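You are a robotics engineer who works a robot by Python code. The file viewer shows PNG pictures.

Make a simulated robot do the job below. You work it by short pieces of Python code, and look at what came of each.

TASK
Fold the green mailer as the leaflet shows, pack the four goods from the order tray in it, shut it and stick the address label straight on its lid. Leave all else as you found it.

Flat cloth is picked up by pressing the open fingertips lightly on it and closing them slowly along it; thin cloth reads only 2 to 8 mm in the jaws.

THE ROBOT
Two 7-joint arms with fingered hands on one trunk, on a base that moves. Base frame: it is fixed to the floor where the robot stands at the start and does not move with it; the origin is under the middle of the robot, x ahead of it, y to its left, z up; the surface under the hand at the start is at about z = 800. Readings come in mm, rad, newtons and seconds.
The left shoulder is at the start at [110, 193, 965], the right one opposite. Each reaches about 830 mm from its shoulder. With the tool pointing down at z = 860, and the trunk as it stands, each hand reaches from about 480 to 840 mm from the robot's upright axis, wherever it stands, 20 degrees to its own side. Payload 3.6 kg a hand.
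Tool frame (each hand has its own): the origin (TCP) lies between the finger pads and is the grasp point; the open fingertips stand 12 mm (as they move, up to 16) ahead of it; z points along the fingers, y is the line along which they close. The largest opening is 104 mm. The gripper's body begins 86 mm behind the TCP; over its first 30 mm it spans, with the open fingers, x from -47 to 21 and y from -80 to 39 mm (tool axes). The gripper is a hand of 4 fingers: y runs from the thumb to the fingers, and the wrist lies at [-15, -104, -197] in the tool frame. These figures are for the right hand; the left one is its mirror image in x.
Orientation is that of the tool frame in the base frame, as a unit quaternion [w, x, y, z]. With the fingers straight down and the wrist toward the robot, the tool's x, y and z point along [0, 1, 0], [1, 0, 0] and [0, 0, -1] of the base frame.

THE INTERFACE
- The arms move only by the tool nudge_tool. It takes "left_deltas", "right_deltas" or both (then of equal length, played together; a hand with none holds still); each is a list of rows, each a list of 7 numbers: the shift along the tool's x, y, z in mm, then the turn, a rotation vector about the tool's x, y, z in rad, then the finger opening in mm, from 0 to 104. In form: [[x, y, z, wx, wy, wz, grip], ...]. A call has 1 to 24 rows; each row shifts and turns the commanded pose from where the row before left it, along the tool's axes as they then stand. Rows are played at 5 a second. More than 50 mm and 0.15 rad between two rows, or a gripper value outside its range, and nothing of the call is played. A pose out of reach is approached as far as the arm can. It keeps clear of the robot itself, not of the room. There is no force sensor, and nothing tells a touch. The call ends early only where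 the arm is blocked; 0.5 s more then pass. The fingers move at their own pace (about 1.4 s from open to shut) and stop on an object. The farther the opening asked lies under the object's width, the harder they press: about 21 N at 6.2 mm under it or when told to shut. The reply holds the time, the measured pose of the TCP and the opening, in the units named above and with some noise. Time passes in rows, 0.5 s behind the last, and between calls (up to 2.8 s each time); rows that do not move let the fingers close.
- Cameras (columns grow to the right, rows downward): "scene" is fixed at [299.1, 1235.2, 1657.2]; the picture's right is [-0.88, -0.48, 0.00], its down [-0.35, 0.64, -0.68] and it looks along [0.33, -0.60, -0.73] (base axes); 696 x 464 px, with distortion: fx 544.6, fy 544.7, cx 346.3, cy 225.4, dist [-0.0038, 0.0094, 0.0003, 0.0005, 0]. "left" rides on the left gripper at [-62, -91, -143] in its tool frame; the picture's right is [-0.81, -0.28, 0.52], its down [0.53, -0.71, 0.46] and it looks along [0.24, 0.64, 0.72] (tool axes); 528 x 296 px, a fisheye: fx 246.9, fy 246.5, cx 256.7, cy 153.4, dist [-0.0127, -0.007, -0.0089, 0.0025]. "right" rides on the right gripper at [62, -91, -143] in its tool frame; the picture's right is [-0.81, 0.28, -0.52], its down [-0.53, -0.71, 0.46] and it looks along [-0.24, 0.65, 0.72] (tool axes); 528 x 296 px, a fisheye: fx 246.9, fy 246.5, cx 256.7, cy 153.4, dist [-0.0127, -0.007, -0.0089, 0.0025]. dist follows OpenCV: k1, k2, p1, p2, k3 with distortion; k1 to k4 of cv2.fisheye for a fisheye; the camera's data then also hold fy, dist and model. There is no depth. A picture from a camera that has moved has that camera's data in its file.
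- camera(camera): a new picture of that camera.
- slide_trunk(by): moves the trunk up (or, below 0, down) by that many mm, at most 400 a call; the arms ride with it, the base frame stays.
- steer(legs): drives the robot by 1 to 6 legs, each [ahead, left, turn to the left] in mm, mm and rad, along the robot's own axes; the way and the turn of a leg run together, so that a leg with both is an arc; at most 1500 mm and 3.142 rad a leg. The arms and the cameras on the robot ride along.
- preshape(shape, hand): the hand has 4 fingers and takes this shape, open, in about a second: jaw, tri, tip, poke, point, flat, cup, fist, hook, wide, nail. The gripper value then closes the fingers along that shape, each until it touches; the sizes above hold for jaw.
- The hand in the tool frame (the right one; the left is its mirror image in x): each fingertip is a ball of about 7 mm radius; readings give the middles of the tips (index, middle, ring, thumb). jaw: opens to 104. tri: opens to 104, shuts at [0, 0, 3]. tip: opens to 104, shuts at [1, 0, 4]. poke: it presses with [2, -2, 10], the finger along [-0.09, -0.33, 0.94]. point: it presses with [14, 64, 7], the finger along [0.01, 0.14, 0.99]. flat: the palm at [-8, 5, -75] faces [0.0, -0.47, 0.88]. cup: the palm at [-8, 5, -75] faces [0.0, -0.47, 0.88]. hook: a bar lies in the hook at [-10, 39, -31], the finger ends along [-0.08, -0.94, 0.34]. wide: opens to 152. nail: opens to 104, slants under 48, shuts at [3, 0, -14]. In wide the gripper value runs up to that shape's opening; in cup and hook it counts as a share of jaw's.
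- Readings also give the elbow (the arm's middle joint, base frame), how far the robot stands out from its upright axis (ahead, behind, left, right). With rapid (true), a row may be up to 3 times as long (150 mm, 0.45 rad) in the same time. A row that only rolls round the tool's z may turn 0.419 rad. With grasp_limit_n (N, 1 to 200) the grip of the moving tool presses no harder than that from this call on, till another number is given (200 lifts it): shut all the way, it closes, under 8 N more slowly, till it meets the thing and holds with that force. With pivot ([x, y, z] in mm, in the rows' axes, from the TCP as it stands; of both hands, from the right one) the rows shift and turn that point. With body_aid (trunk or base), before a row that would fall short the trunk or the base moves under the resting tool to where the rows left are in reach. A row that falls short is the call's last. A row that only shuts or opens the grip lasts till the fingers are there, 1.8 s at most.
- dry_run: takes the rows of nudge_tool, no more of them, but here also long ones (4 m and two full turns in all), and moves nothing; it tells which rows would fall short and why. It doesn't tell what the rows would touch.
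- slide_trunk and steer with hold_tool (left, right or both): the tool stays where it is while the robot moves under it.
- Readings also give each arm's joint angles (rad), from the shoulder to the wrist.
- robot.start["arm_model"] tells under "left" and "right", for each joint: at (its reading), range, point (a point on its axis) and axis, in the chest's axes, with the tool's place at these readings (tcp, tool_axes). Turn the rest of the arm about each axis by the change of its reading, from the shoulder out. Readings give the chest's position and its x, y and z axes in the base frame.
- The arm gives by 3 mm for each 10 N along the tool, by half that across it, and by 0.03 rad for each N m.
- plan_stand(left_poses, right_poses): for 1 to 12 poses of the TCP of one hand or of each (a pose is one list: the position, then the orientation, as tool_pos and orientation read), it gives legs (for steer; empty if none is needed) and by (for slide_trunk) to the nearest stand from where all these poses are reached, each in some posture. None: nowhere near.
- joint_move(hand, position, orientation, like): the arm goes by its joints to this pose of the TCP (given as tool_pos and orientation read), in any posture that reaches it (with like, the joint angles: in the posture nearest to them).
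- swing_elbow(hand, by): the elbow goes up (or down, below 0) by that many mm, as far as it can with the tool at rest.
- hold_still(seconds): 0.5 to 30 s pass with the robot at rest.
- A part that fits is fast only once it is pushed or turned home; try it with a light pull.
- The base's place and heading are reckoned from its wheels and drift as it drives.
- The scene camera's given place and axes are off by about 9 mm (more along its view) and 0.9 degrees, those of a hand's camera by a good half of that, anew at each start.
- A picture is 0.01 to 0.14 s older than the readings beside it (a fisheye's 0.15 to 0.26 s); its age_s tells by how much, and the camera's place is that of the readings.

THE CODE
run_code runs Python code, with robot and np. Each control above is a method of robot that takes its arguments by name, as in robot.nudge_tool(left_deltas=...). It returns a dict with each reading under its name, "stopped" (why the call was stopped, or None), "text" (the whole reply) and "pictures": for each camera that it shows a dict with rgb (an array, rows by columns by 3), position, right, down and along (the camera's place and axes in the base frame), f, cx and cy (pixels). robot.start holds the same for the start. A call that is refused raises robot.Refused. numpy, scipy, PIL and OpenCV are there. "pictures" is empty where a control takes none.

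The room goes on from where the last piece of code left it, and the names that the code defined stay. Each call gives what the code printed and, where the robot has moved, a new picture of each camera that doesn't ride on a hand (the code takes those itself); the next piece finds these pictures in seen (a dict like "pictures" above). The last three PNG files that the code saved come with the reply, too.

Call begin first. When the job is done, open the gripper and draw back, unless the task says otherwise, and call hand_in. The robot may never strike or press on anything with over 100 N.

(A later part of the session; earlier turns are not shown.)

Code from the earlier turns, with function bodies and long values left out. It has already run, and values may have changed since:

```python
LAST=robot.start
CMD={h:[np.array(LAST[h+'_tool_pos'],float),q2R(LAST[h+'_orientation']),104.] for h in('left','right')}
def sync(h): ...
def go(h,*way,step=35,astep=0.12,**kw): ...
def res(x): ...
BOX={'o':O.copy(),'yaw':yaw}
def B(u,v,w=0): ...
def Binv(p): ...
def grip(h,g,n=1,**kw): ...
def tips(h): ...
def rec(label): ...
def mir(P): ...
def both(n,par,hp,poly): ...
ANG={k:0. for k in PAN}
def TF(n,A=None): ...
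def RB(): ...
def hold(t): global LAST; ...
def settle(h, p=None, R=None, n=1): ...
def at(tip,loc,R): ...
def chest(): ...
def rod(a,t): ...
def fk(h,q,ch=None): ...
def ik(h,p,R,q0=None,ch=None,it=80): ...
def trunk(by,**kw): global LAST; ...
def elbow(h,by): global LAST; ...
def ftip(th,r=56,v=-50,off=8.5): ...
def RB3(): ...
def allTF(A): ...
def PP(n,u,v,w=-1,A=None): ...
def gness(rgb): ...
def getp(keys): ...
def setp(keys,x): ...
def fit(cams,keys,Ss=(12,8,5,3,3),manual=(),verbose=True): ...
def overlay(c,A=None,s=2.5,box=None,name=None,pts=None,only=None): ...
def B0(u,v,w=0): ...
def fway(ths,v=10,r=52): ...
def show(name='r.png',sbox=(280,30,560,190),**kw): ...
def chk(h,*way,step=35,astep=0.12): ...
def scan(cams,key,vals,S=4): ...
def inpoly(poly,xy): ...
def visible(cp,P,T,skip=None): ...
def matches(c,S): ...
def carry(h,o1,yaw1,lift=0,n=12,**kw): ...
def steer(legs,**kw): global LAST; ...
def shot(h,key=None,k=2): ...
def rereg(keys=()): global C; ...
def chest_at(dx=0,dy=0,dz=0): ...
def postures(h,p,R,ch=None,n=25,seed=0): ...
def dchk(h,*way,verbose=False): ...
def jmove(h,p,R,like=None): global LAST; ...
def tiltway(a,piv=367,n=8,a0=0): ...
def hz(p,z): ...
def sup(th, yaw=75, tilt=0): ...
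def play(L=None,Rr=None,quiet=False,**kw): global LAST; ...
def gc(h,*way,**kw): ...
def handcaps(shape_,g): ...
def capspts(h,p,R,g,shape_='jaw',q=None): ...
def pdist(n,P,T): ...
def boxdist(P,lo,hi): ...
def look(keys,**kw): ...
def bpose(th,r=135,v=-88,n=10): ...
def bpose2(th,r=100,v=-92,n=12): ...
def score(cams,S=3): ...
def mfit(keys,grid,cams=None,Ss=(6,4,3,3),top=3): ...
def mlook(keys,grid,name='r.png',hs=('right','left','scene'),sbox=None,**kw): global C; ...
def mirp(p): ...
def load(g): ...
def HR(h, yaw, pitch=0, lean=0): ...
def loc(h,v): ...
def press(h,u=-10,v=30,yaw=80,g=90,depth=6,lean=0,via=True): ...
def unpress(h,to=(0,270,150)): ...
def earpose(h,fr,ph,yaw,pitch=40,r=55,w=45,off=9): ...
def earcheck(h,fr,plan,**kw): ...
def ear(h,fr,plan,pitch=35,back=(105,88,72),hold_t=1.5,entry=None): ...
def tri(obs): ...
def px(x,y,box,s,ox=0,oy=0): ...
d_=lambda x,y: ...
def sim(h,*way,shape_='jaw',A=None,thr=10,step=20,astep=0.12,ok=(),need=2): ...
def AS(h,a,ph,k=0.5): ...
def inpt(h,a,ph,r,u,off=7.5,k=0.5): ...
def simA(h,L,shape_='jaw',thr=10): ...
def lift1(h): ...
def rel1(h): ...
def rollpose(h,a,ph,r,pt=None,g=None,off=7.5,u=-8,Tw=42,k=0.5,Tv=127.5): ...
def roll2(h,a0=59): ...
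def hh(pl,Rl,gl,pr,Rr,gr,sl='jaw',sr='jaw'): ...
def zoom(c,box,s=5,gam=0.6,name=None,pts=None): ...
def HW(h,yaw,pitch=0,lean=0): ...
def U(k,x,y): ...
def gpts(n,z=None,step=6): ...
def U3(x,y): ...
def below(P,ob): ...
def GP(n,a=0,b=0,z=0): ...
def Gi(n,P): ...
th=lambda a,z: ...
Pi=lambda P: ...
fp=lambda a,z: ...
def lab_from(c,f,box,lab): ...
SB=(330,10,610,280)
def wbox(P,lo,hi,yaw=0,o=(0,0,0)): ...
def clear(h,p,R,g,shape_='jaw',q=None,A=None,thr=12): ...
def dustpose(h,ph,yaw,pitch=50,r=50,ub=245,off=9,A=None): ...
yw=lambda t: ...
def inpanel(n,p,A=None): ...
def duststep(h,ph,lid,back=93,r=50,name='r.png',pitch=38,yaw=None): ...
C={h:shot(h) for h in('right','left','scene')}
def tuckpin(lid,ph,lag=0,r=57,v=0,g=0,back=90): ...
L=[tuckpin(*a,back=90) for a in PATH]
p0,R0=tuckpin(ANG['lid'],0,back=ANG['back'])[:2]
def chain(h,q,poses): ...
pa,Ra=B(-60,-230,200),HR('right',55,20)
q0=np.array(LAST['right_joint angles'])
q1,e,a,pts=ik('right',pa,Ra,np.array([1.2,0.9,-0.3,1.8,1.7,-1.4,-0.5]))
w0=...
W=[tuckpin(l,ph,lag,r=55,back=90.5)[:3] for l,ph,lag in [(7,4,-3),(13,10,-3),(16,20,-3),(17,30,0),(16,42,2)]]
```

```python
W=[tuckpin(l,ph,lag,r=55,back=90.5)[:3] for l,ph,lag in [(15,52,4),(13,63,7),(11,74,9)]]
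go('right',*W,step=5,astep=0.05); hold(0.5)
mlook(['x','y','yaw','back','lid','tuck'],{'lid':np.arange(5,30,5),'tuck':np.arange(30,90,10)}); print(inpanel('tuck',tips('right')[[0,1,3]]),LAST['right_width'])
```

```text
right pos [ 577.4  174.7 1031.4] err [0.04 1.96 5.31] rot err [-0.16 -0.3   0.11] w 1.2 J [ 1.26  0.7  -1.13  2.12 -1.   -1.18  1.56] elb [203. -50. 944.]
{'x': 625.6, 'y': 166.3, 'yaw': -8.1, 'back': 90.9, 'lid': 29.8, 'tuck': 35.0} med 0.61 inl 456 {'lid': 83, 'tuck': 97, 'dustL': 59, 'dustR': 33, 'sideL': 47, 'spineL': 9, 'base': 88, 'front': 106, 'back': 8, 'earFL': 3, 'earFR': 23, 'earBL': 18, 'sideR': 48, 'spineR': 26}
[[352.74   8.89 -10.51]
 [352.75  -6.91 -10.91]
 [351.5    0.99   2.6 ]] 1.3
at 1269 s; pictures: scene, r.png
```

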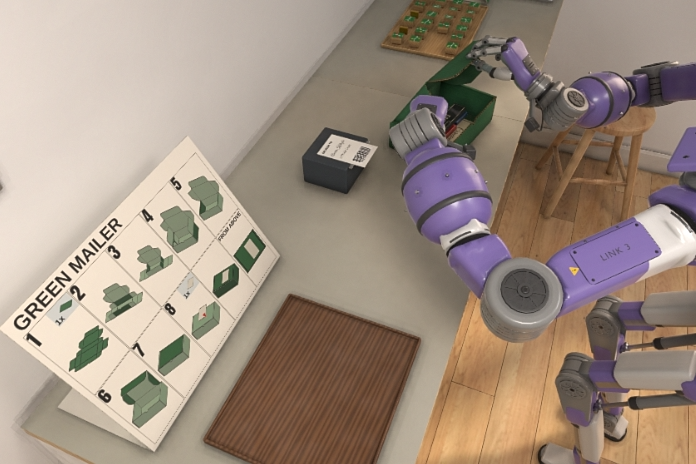

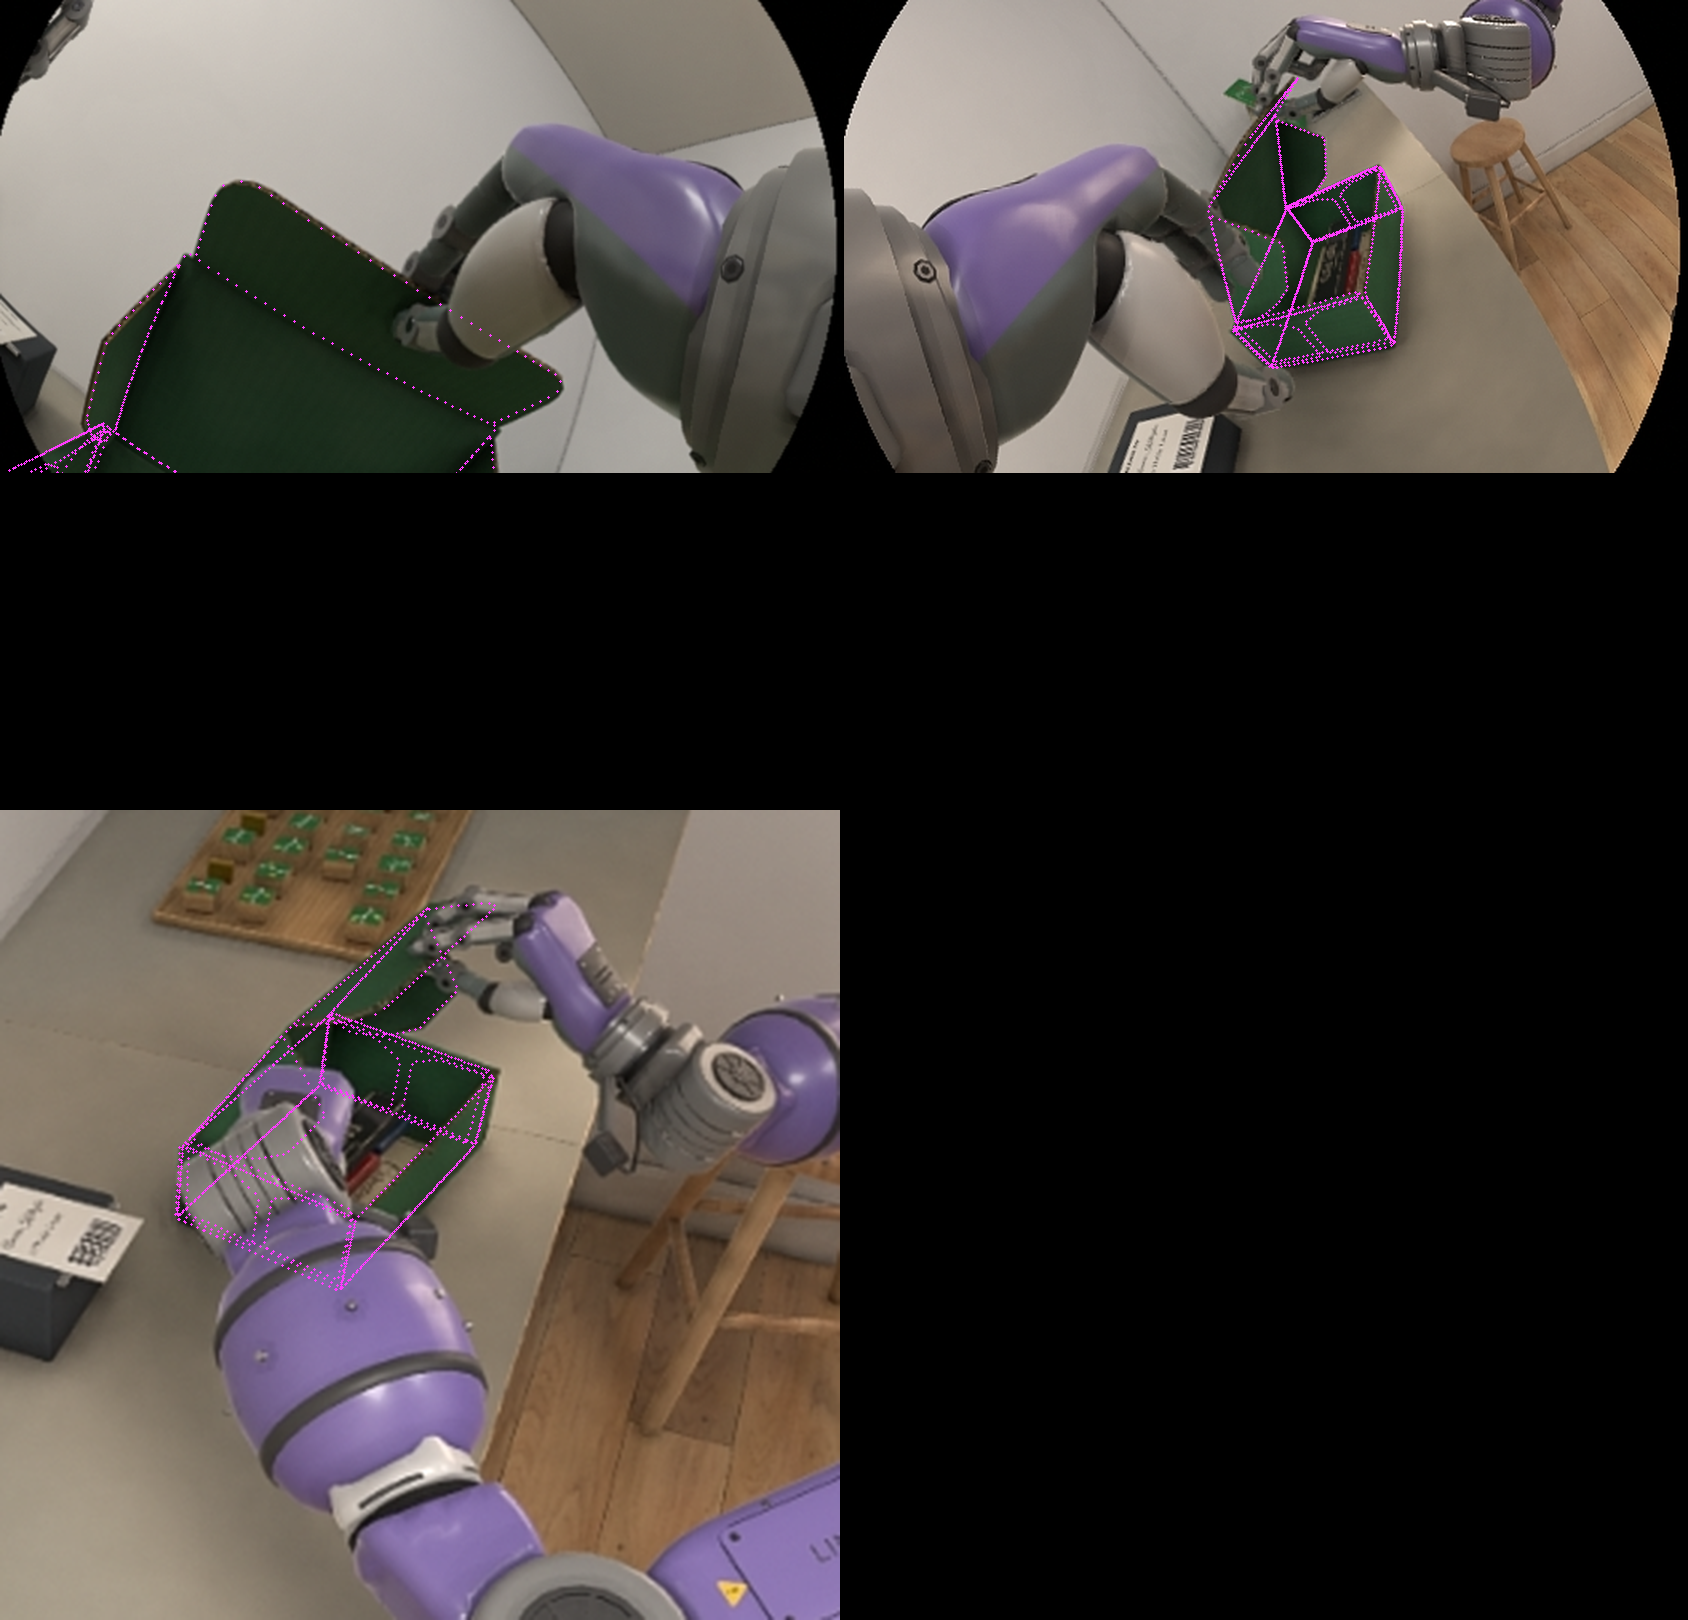

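```python
W1=[tuckpin(l,ph,lag,r=55,back=90.5)[:3] for l,ph,lag in [(26,30,-5),(18,22,-5),(9,20,-5),(3,24,-5)]]
W2=[tuckpin(l,ph,lag,r=55,back=89.5)[:3] for l,ph,lag in [(2,35,-5),(1,48,-4),(0,60,-2),(0,72,2)]]
print(Binv(CMD['right'][0]),[Binv(w[0]).round() for w in W1+W2])
assert dchk('right',*W1,*W2)
go('right',*W1,step=8,astep=0.06); hold(0.5)
mlook(['x','y','yaw','back','lid','tuck'],{'lid':np.arange(0,20,5),'tuck':np.arange(0,40,10)},name='a.png')
W2=[tuckpin(l,ph,lag,r=55,back=89.5)[:3] for l,ph,lag in [(2,35,-5),(1,48,-4),(0,60,-2),(0,72,2)]]
go('right',*W2,step=4,astep=0.05); hold(0.5)
mlook(['x','y','yaw','back','lid','tuck'],{'lid':np.arange(0,25,5),'tuck':np.arange(30,90,10),'back':[84,89]}); print(inpanel('tuck',tips('right')[[0,1,3]]),LAST['right_width'])
```

```text
[-48.7   -0.36 223.79] [array([-37.,  -0., 237.]), array([ -7.,   0., 257.]), array([ 24.,  -0., 268.]), array([ 42.,   0., 271.]), array([ 41.,   0., 267.]), array([ 35.,  -0., 259.]), array([ 32.,  -0., 250.]), array([ 27.,  -0., 240.])]
right pos [ 667.9  160.7 1075.6] err [0.91 0.33 2.3 ] rot err [0.14 0.06 0.1 ] w 1.3 J [ 1.78  0.52 -0.92  1.78  0.33 -1.37  0.92] elb [ 307.  -17. 1050.]
{'x': 626.4, 'y': 167.1, 'yaw': -8.0, 'back': 92.3, 'lid': 2.8, 'tuck': 21.4} med 0.58 inl 479 {'lid': 42, 'tuck': 103, 'dustL': 49, 'dustR': 61, 'sideL': 57, 'spineL': 11, 'base': 88, 'front': 108, 'back': 6, 'earFL': 3, 'earFR': 24, 'earBL': 22, 'sideR': 61, 'spineR': 40}
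right pos [ 654.3  166.2 1047.4] err [1.39 2.82 5.16] rot err [-0.13 -0.46  0.03] w 0.2 J [ 1.38  0.59 -1.    1.91 -0.72 -1.01  1.43] elb [243. -29. 955.]
{'x': 642.5, 'y': 162.9, 'yaw': -3.5, 'back': 87.9, 'lid': 9.2, 'tuck': 63.9} med 0.92 inl 377 {'lid': 77, 'tuck': 88, 'dustL': 64, 'dustR': 54, 'sideL': 56, 'spineL': 5, 'base': 90, 'front': 89, 'back': 27, 'earFR': 24, 'earBL': 23, 'sideR': 63, 'spineR': 38, 'innerR': 1}
[[350.56  14.03 -10.87]
 [352.09  -6.02 -11.25]
 [352.33   3.97   2.28]] 0.2
at 1278 s; pictures: scene, a.png, r.png
```

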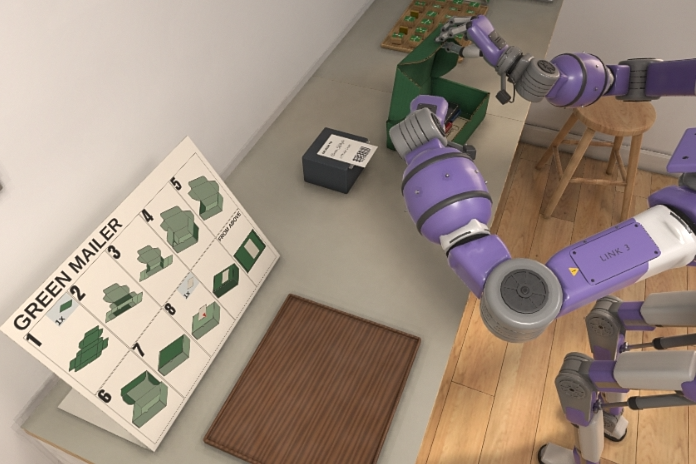

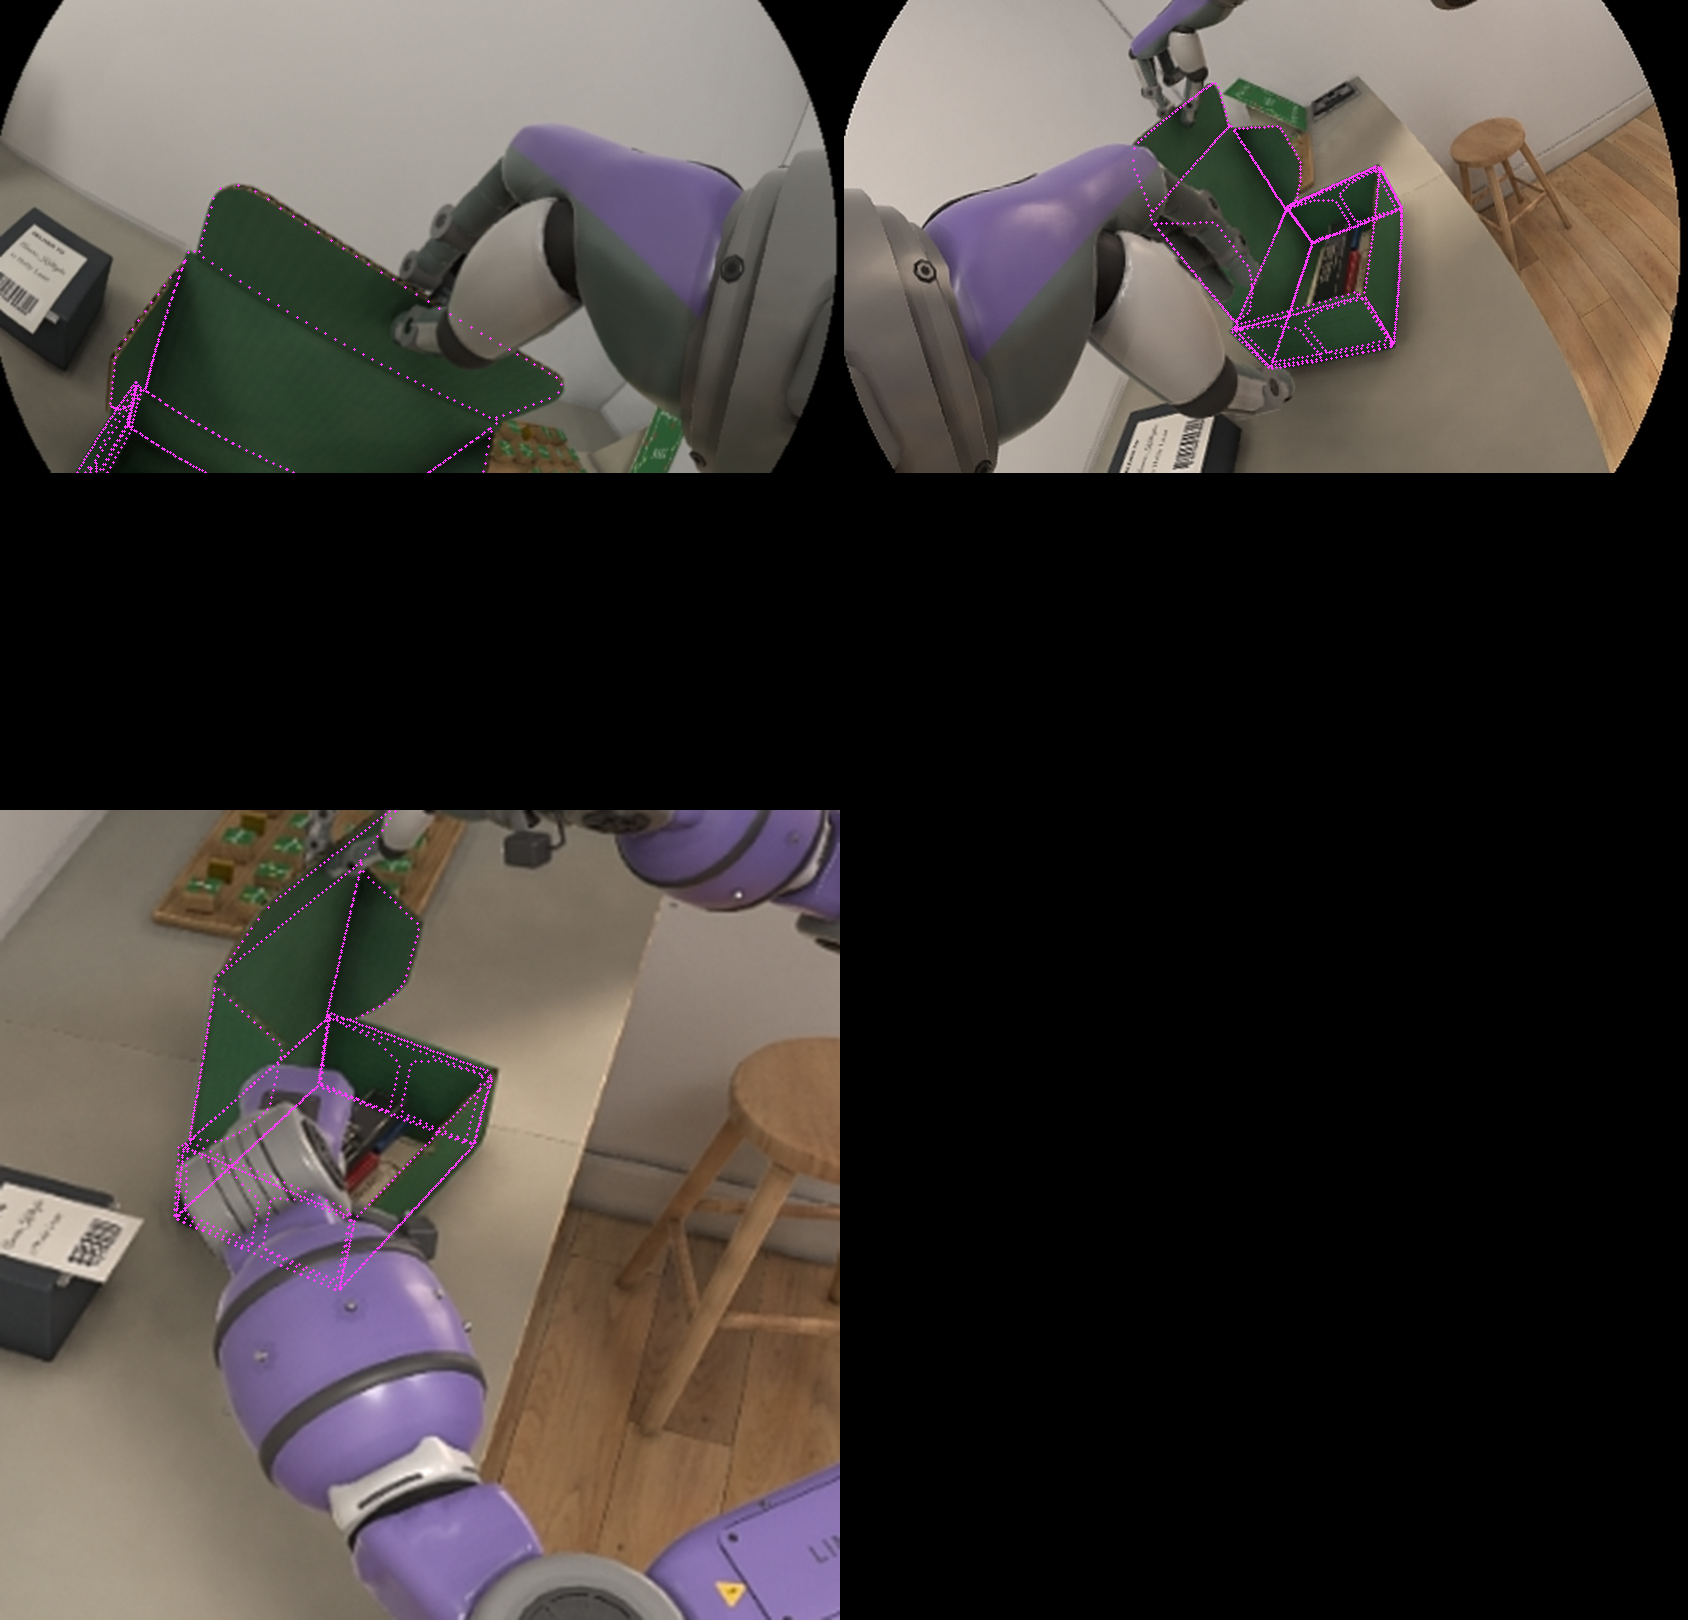

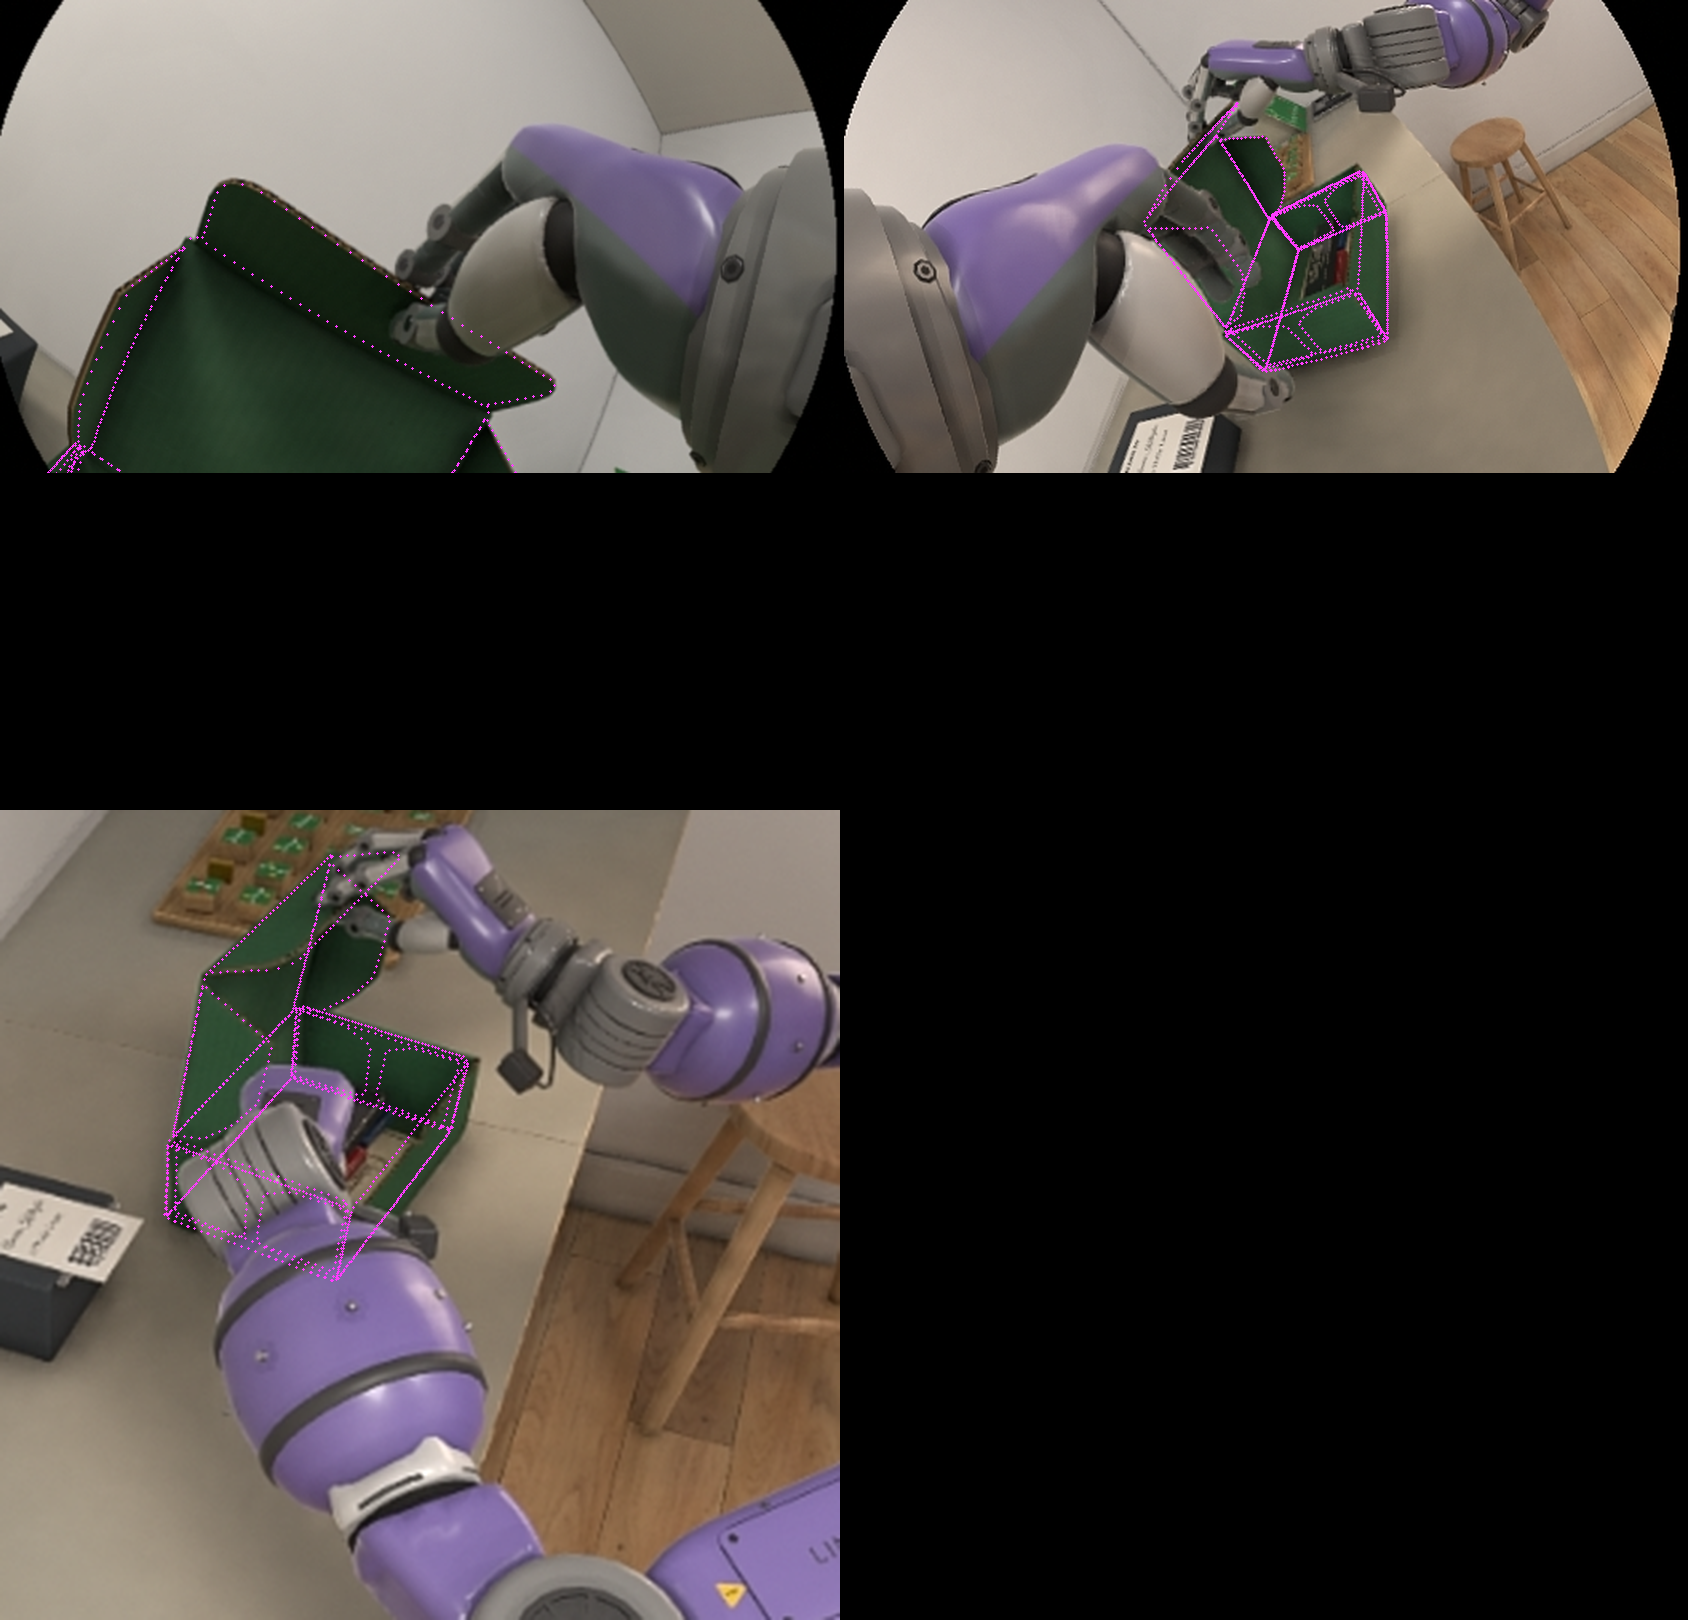

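```python
BOX['tilt']=np.array([0.,3.]); BOX['o'][2]=806; ANG['back']=90
fit(list(C.values()),['x','y','z','yaw','tx','ty','back','lid','tuck','front']); show('r.png',SB); print(inpanel('tuck',tips('right')[[0,1,3]]))
```

```text
{'x': 637.4, 'y': 165.4, 'z': 806.2, 'yaw': -3.8, 'tx': 0.0, 'ty': 5.0, 'back': 90.5, 'lid': 10.1, 'tuck': 62.3, 'front': 88.9} med 0.65 inl 452 {'lid': 81, 'tuck': 90, 'dustL': 62, 'dustR': 53, 'sideL': 52, 'spineL': 3, 'base': 90, 'front': 100, 'back': 17, 'earFR': 22, 'earBL': 28, 'sideR': 61, 'spineR': 37, 'innerR': 6}
[[353.3   12.05 -10.03]
 [354.73  -8.02 -10.37]
 [354.3    1.95   3.18]]
at 1278 s; pictures: r.png
```

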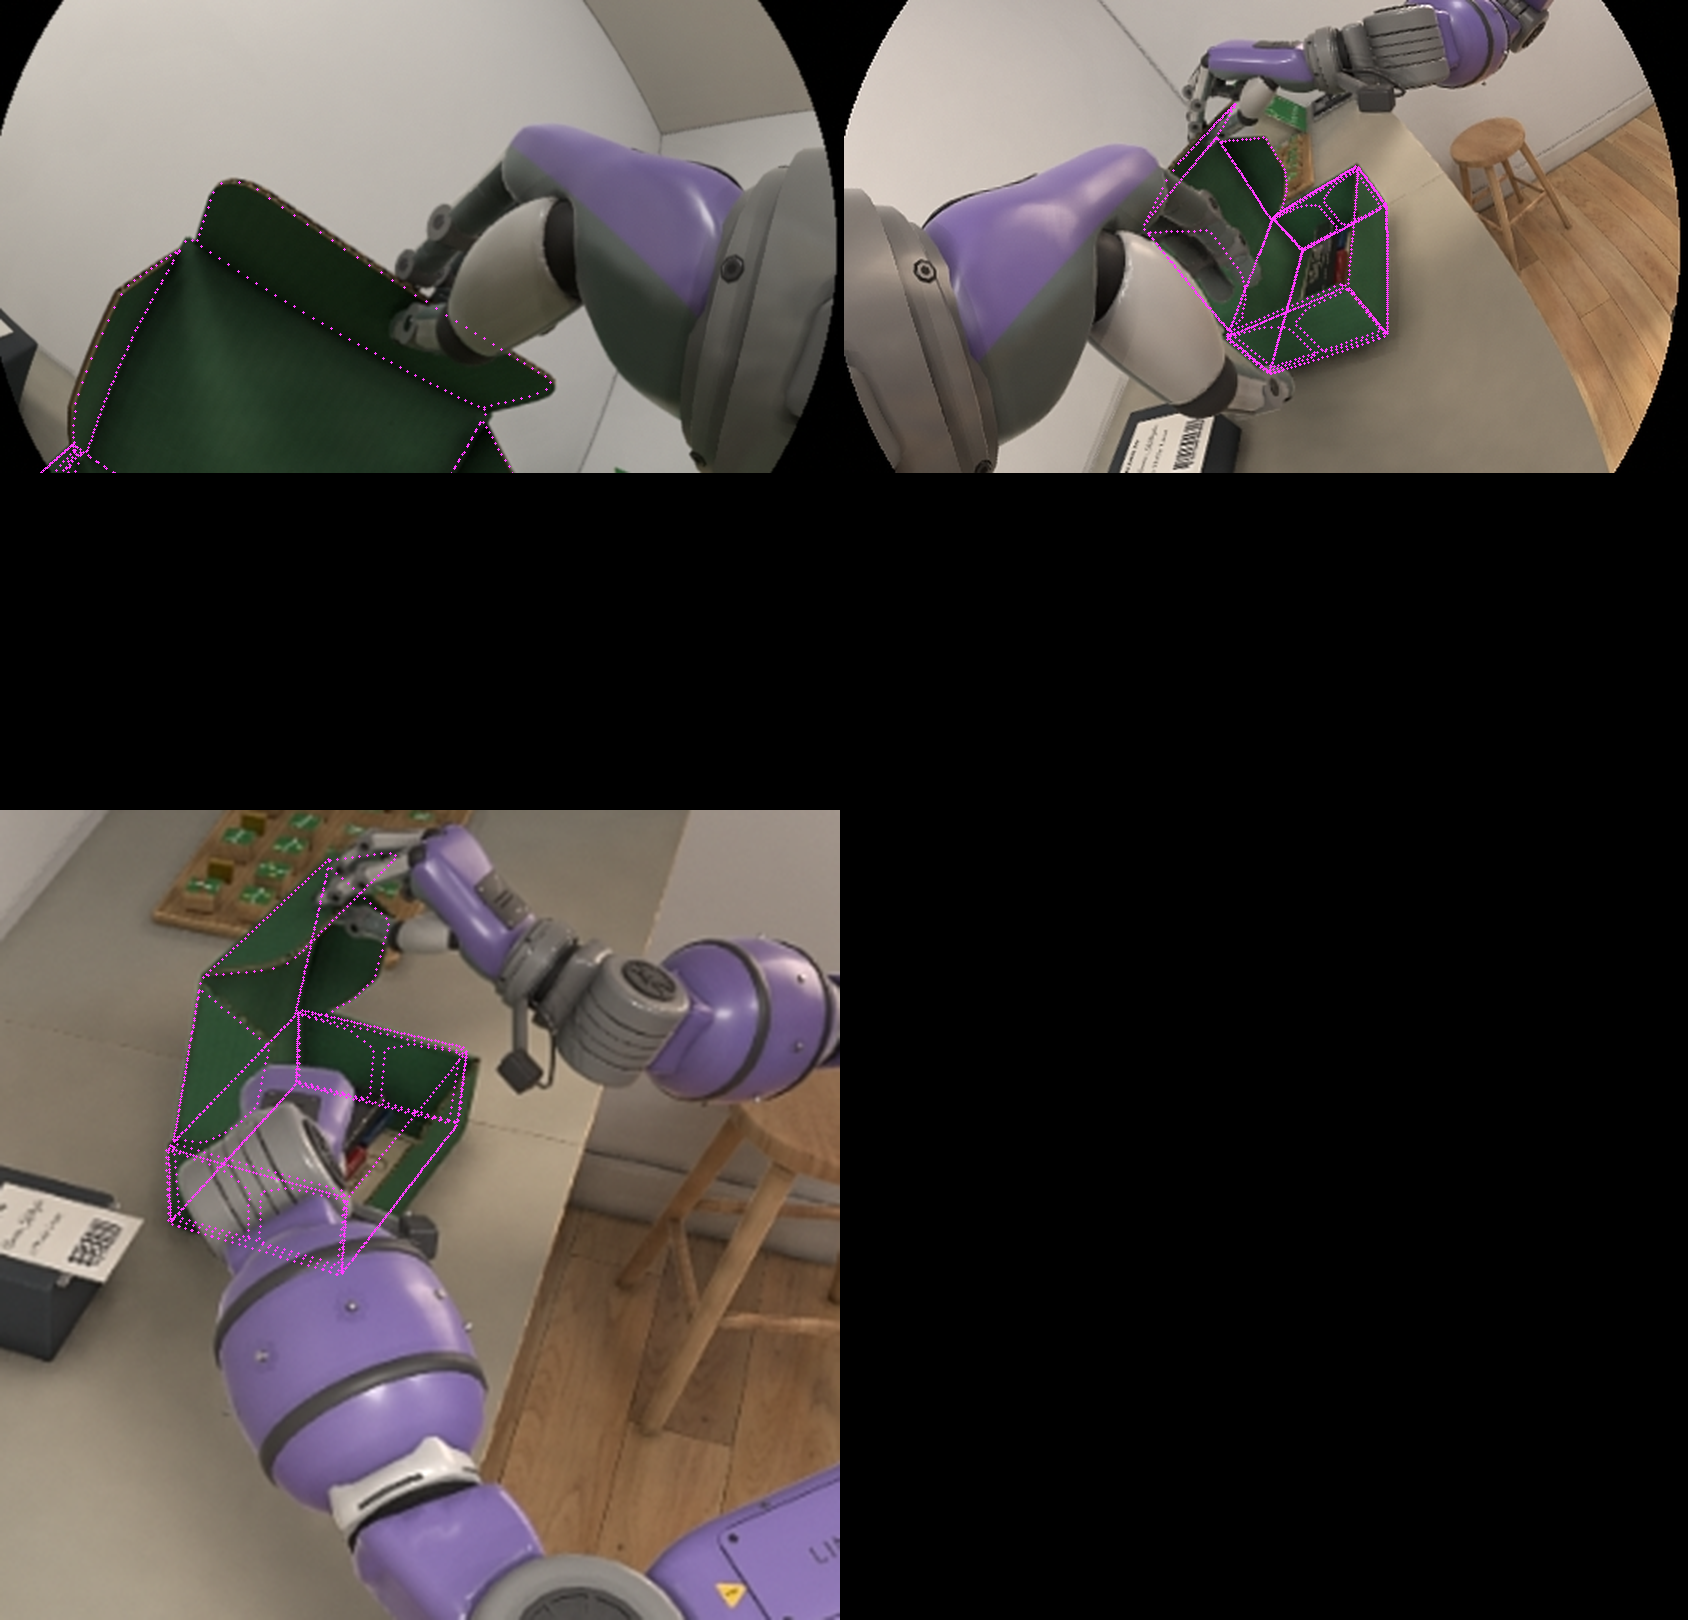

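```python
go('right',(CMD['right'][0]+RB()@[0,0,12],HR('right',0,60)),step=3,astep=0.05); hold(0.8)
BOX['tilt']=np.zeros(2); BOX['o'][2]=802.3; BOX['o'][0]=637
mlook(['x','y','yaw','back','lid','tuck','front'],{'lid':np.arange(0,20,5),'tuck':np.arange(35,70,8)})
Rh=HR('left',86,-4); pl=B(-55,118,7.5)
for l,ph,lag in [(8,60,2),(8,80,8),(6,100,14),(4,112,18)]:
    p,R,g,A=tuckpin(l,ph,lag,r=55,back=89); print(hh(pl,Rh,44,p,R,0),clear('left',pl,Rh,44,A=A),clear('right',p,R,0,A=A,thr=25))
```

```text
right pos [ 655.3  165.1 1057. ] err [2.39 1.72 2.76] rot err [-0.18 -0.35 -0.1 ] w 0.2 J [ 1.48  0.65 -0.98  1.97 -0.36 -1.01  1.27] elb [248. -45. 981.]
{'x': 638.2, 'y': 165.8, 'yaw': -3.4, 'back': 85.1, 'lid': 13.7, 'tuck': 51.2, 'front': 88.0} med 0.57 inl 510 {'lid': 72, 'tuck': 83, 'dustL': 62, 'dustR': 53, 'sideL': 57, 'spineL': 7, 'base': 89, 'front': 108, 'back': 26, 'earFR': 24, 'earBL': 23, 'sideR': 64, 'spineR': 40}
(113, 'cam', 'cam') {('base', 't1'): -5, ('base', 'f2'): 10, ('base', 't0'): -5, ('base', 't2'): -2, ('base', 'f1'): 7, ('base', 'f0'): 7, ('front', 't0'): 10, ('front', 'f0'): 10, ('sideL', 'th'): 12, ('spineL', 'palm'): 10, ('spineL', 'th'): 12, ('innerL', 'palm'): 10, ('innerL', 't2'): 11, ('innerL', 't1'): 12, ('table', 't1'): -3, ('table', 't0'): -3, ('table', 't2'): 0, ('table', 'f1'): 9, ('table', 'f0'): 9, ('table', 'tt'): 1} {('tuck', 'th'): 6, ('tuck', 't1'): -4, ('tuck', 'f2'): 2, ('tuck', 't0'): -4, ('tuck', 't2'): -4, ('tuck', 'f1'): 2, ('tuck', 'f0'): 2, ('tuck', 'tt'): -3}
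(90, 'palm', 'cam') {('base', 't1'): -5, ('base', 'f2'): 10, ('base', 't0'): -5, ('base', 't2'): -2, ('base', 'f1'): 7, ('base', 'f0'): 7, ('front', 't0'): 10, ('front', 'f0'): 10, ('sideL', 'th'): 12, ('spineL', 'palm'): 10, ('spineL', 'th'): 12, ('innerL', 'palm'): 10, ('innerL', 't2'): 11, ('innerL', 't1'): 12, ('table', 't1'): -3, ('table', 't0'): -3, ('table', 't2'): 0, ('table', 'f1'): 9, ('table', 'f0'): 9, ('table', 'tt'): 1} {('tuck', 'th'): 5, ('tuck', 't1'): -5, ('tuck', 'f2'): 4, ('tuck', 't0'): -5, ('tuck', 't2'): -4, ('tuck', 'f1'): 3, ('tuck', 'f0'): 3, ('tuck', 'tt'): -3}
(49, 'palm', 'cam') {('base', 't1'): -5, ('base', 'f2'): 10, ('base', 't0'): -5, ('base', 't2'): -2, ('base', 'f1'): 7, ('base', 'f0'): 7, ('front', 't0'): 10, ('front', 'f0'): 10, ('sideL', 'th'): 12, ('spineL', 'palm'): 10, ('spineL', 'th'): 12, ('innerL', 'palm'): 10, ('innerL', 't2'): 11, ('innerL', 't1'): 12, ('table', 't1'): -3, ('table', 't0'): -3, ('table', 't2'): 0, ('table', 'f1'): 9, ('table', 'f0'): 9, ('table', 'tt'): 1} {('tuck', 'th'): 3, ('tuck', 't1'): -5, ('tuck', 'f2'): 5, ('tuck', 't0'): -5, ('tuck', 't2'): -4, ('tuck', 'f1'): 4, ('tuck', 'f0'): 4, ('tuck', 'tt'): -2}
(28, 'palm', 'cam') {('base', 't1'): -5, ('base', 'f2'): 10, ('base', 't0'): -5, ('base', 't2'): -2, ('base', 'f1'): 7, ('base', 'f0'): 7, ('front', 't0'): 10, ('front', 'f0'): 10, ('sideL', 'th'): 12, ('spineL', 'palm'): 10, ('spineL', 'th'): 12, ('innerL', 'palm'): 10, ('innerL', 't2'): 11, ('innerL', 't1'): 12, ('table', 't1'): -3, ('table', 't0'): -3, ('table', 't2'): 0, ('table', 'f1'): 9, ('table', 'f0'): 9, ('table', 'tt'): 1} {('front', 'cam'): 17, ('front', 'wrist'): 18, ('tuck', 'th'): 3, ('tuck', 't1'): -6, ('tuck', 'f2'): 5, ('tuck', 't0'): -6, ('tuck', 't2'): -5, ('tuck', 'f1'): 4, ('tuck',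 'f0'): 4, ('tuck', 'tt'): -2}
at 1279 s; pictures: scene, r.png
```

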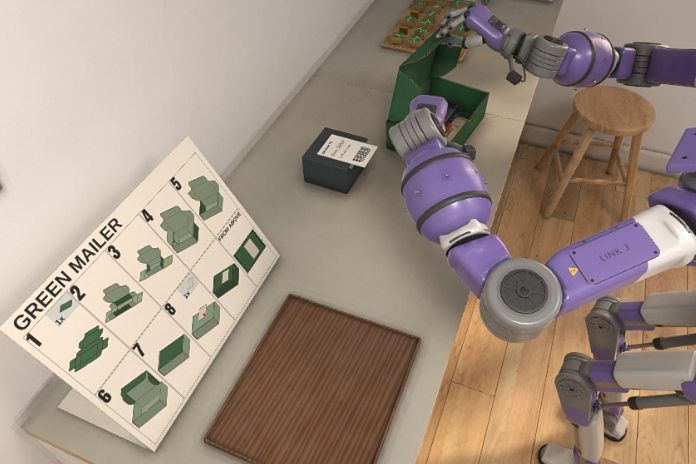

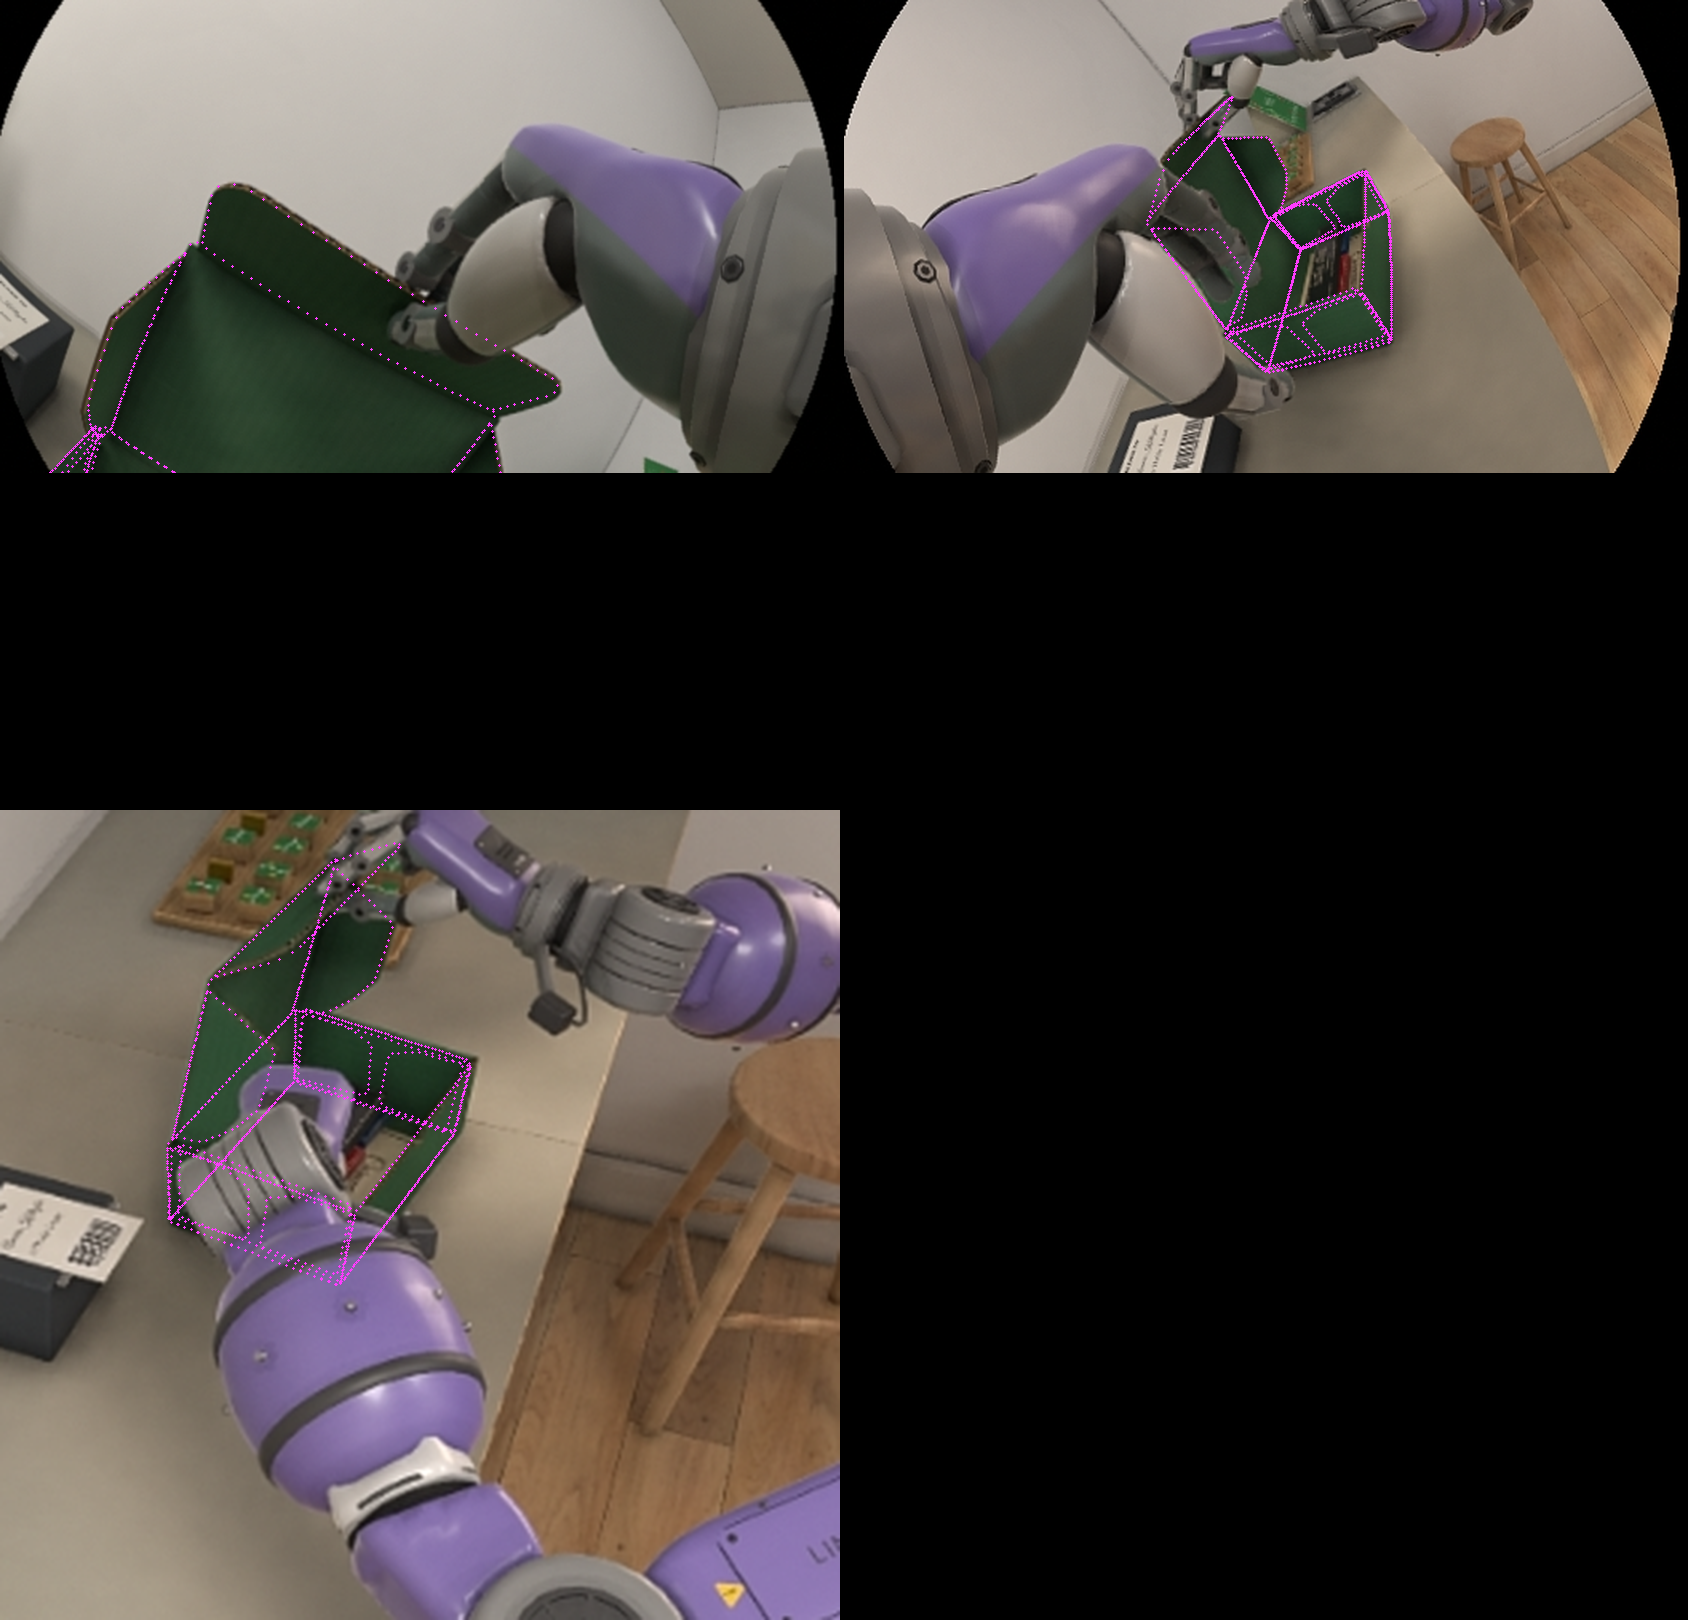

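```python
Rh=HR('left',84,-4)
w=[(B(-70,170,140),HR('left',78,8),44),(B(-56,118,115),Rh,44),(B(-56,118,30),Rh,44)]
sim('left',*w,need=2); sync('left'); CMD['left'][2]=44; gc('left',*w,quiet=True,step=25); settle('left'); print(Binv(tips('left')))
go('left',(B(-56,118,13.5-6),Rh),step=5); print(Binv(tips('left')))
W=[tuckpin(l,ph,lag,r=55,back=85)[:3] for l,ph,lag in [(13,60,0),(13,72,4),(12,84,9),(11,95,14)]]
assert dchk('right',*W)
go('right',*W,step=4,astep=0.05); hold(0.8)
mlook(['x','y','yaw','back','lid','tuck'],{'lid':np.arange(5,25,5),'tuck':np.arange(70,105,6),'back':[80,85]}); print(inpanel('tuck',tips('right')[[0,1,3]]),LAST['right_width'])
```

```text
left clear {('innerL', 't2'): (10, 11)}
[[-58.59  88.2   24.59]
 [-42.25  90.53  26.1 ]
 [-26.23  91.27  28.2 ]
 [-58.94 147.79  29.61]]
left pos [590.2 284.4 819.1] err [ 0.93 -2.53  9.3 ] rot err [-1.12 -0.69 -0.  ] w 44.4 J [ 1.74  0.39 -1.27  1.22  1.56 -1.11 -0.7 ] elb [ 404.  587. 1026.]
[[-57.1   86.19  10.99]
 [-40.77  88.54  12.71]
 [-25.52  90.42  15.3 ]
 [-57.49 145.85  15.12]]
right pos [ 652.3  165.6 1018.8] err [0.47 0.57 5.6 ] rot err [-0.22 -0.47 -0.05] w 0.2 J [ 1.23  0.55 -0.99  1.68 -1.44 -0.9   2.  ] elb [223. -14. 918.]
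{'x': 640.7, 'y': 166.3, 'yaw': -2.4, 'back': 86.3, 'lid': 10.1, 'tuck': 95.1} med 0.52 inl 429 {'lid': 64, 'tuck': 79, 'dustL': 40, 'dustR': 42, 'base': 41, 'front': 105, 'earFL': 1, 'earFR': 22, 'earBL': 19, 'sideL': 56, 'sideR': 62, 'spineL': 1, 'spineR': 42, 'innerL': 1, 'back': 14}
[[348.91   6.95  -8.34]
 [350.48  -9.93  -8.98]
 [352.33  -0.68   4.08]] 0.2
at 1288 s; pictures: scene, r.png
```

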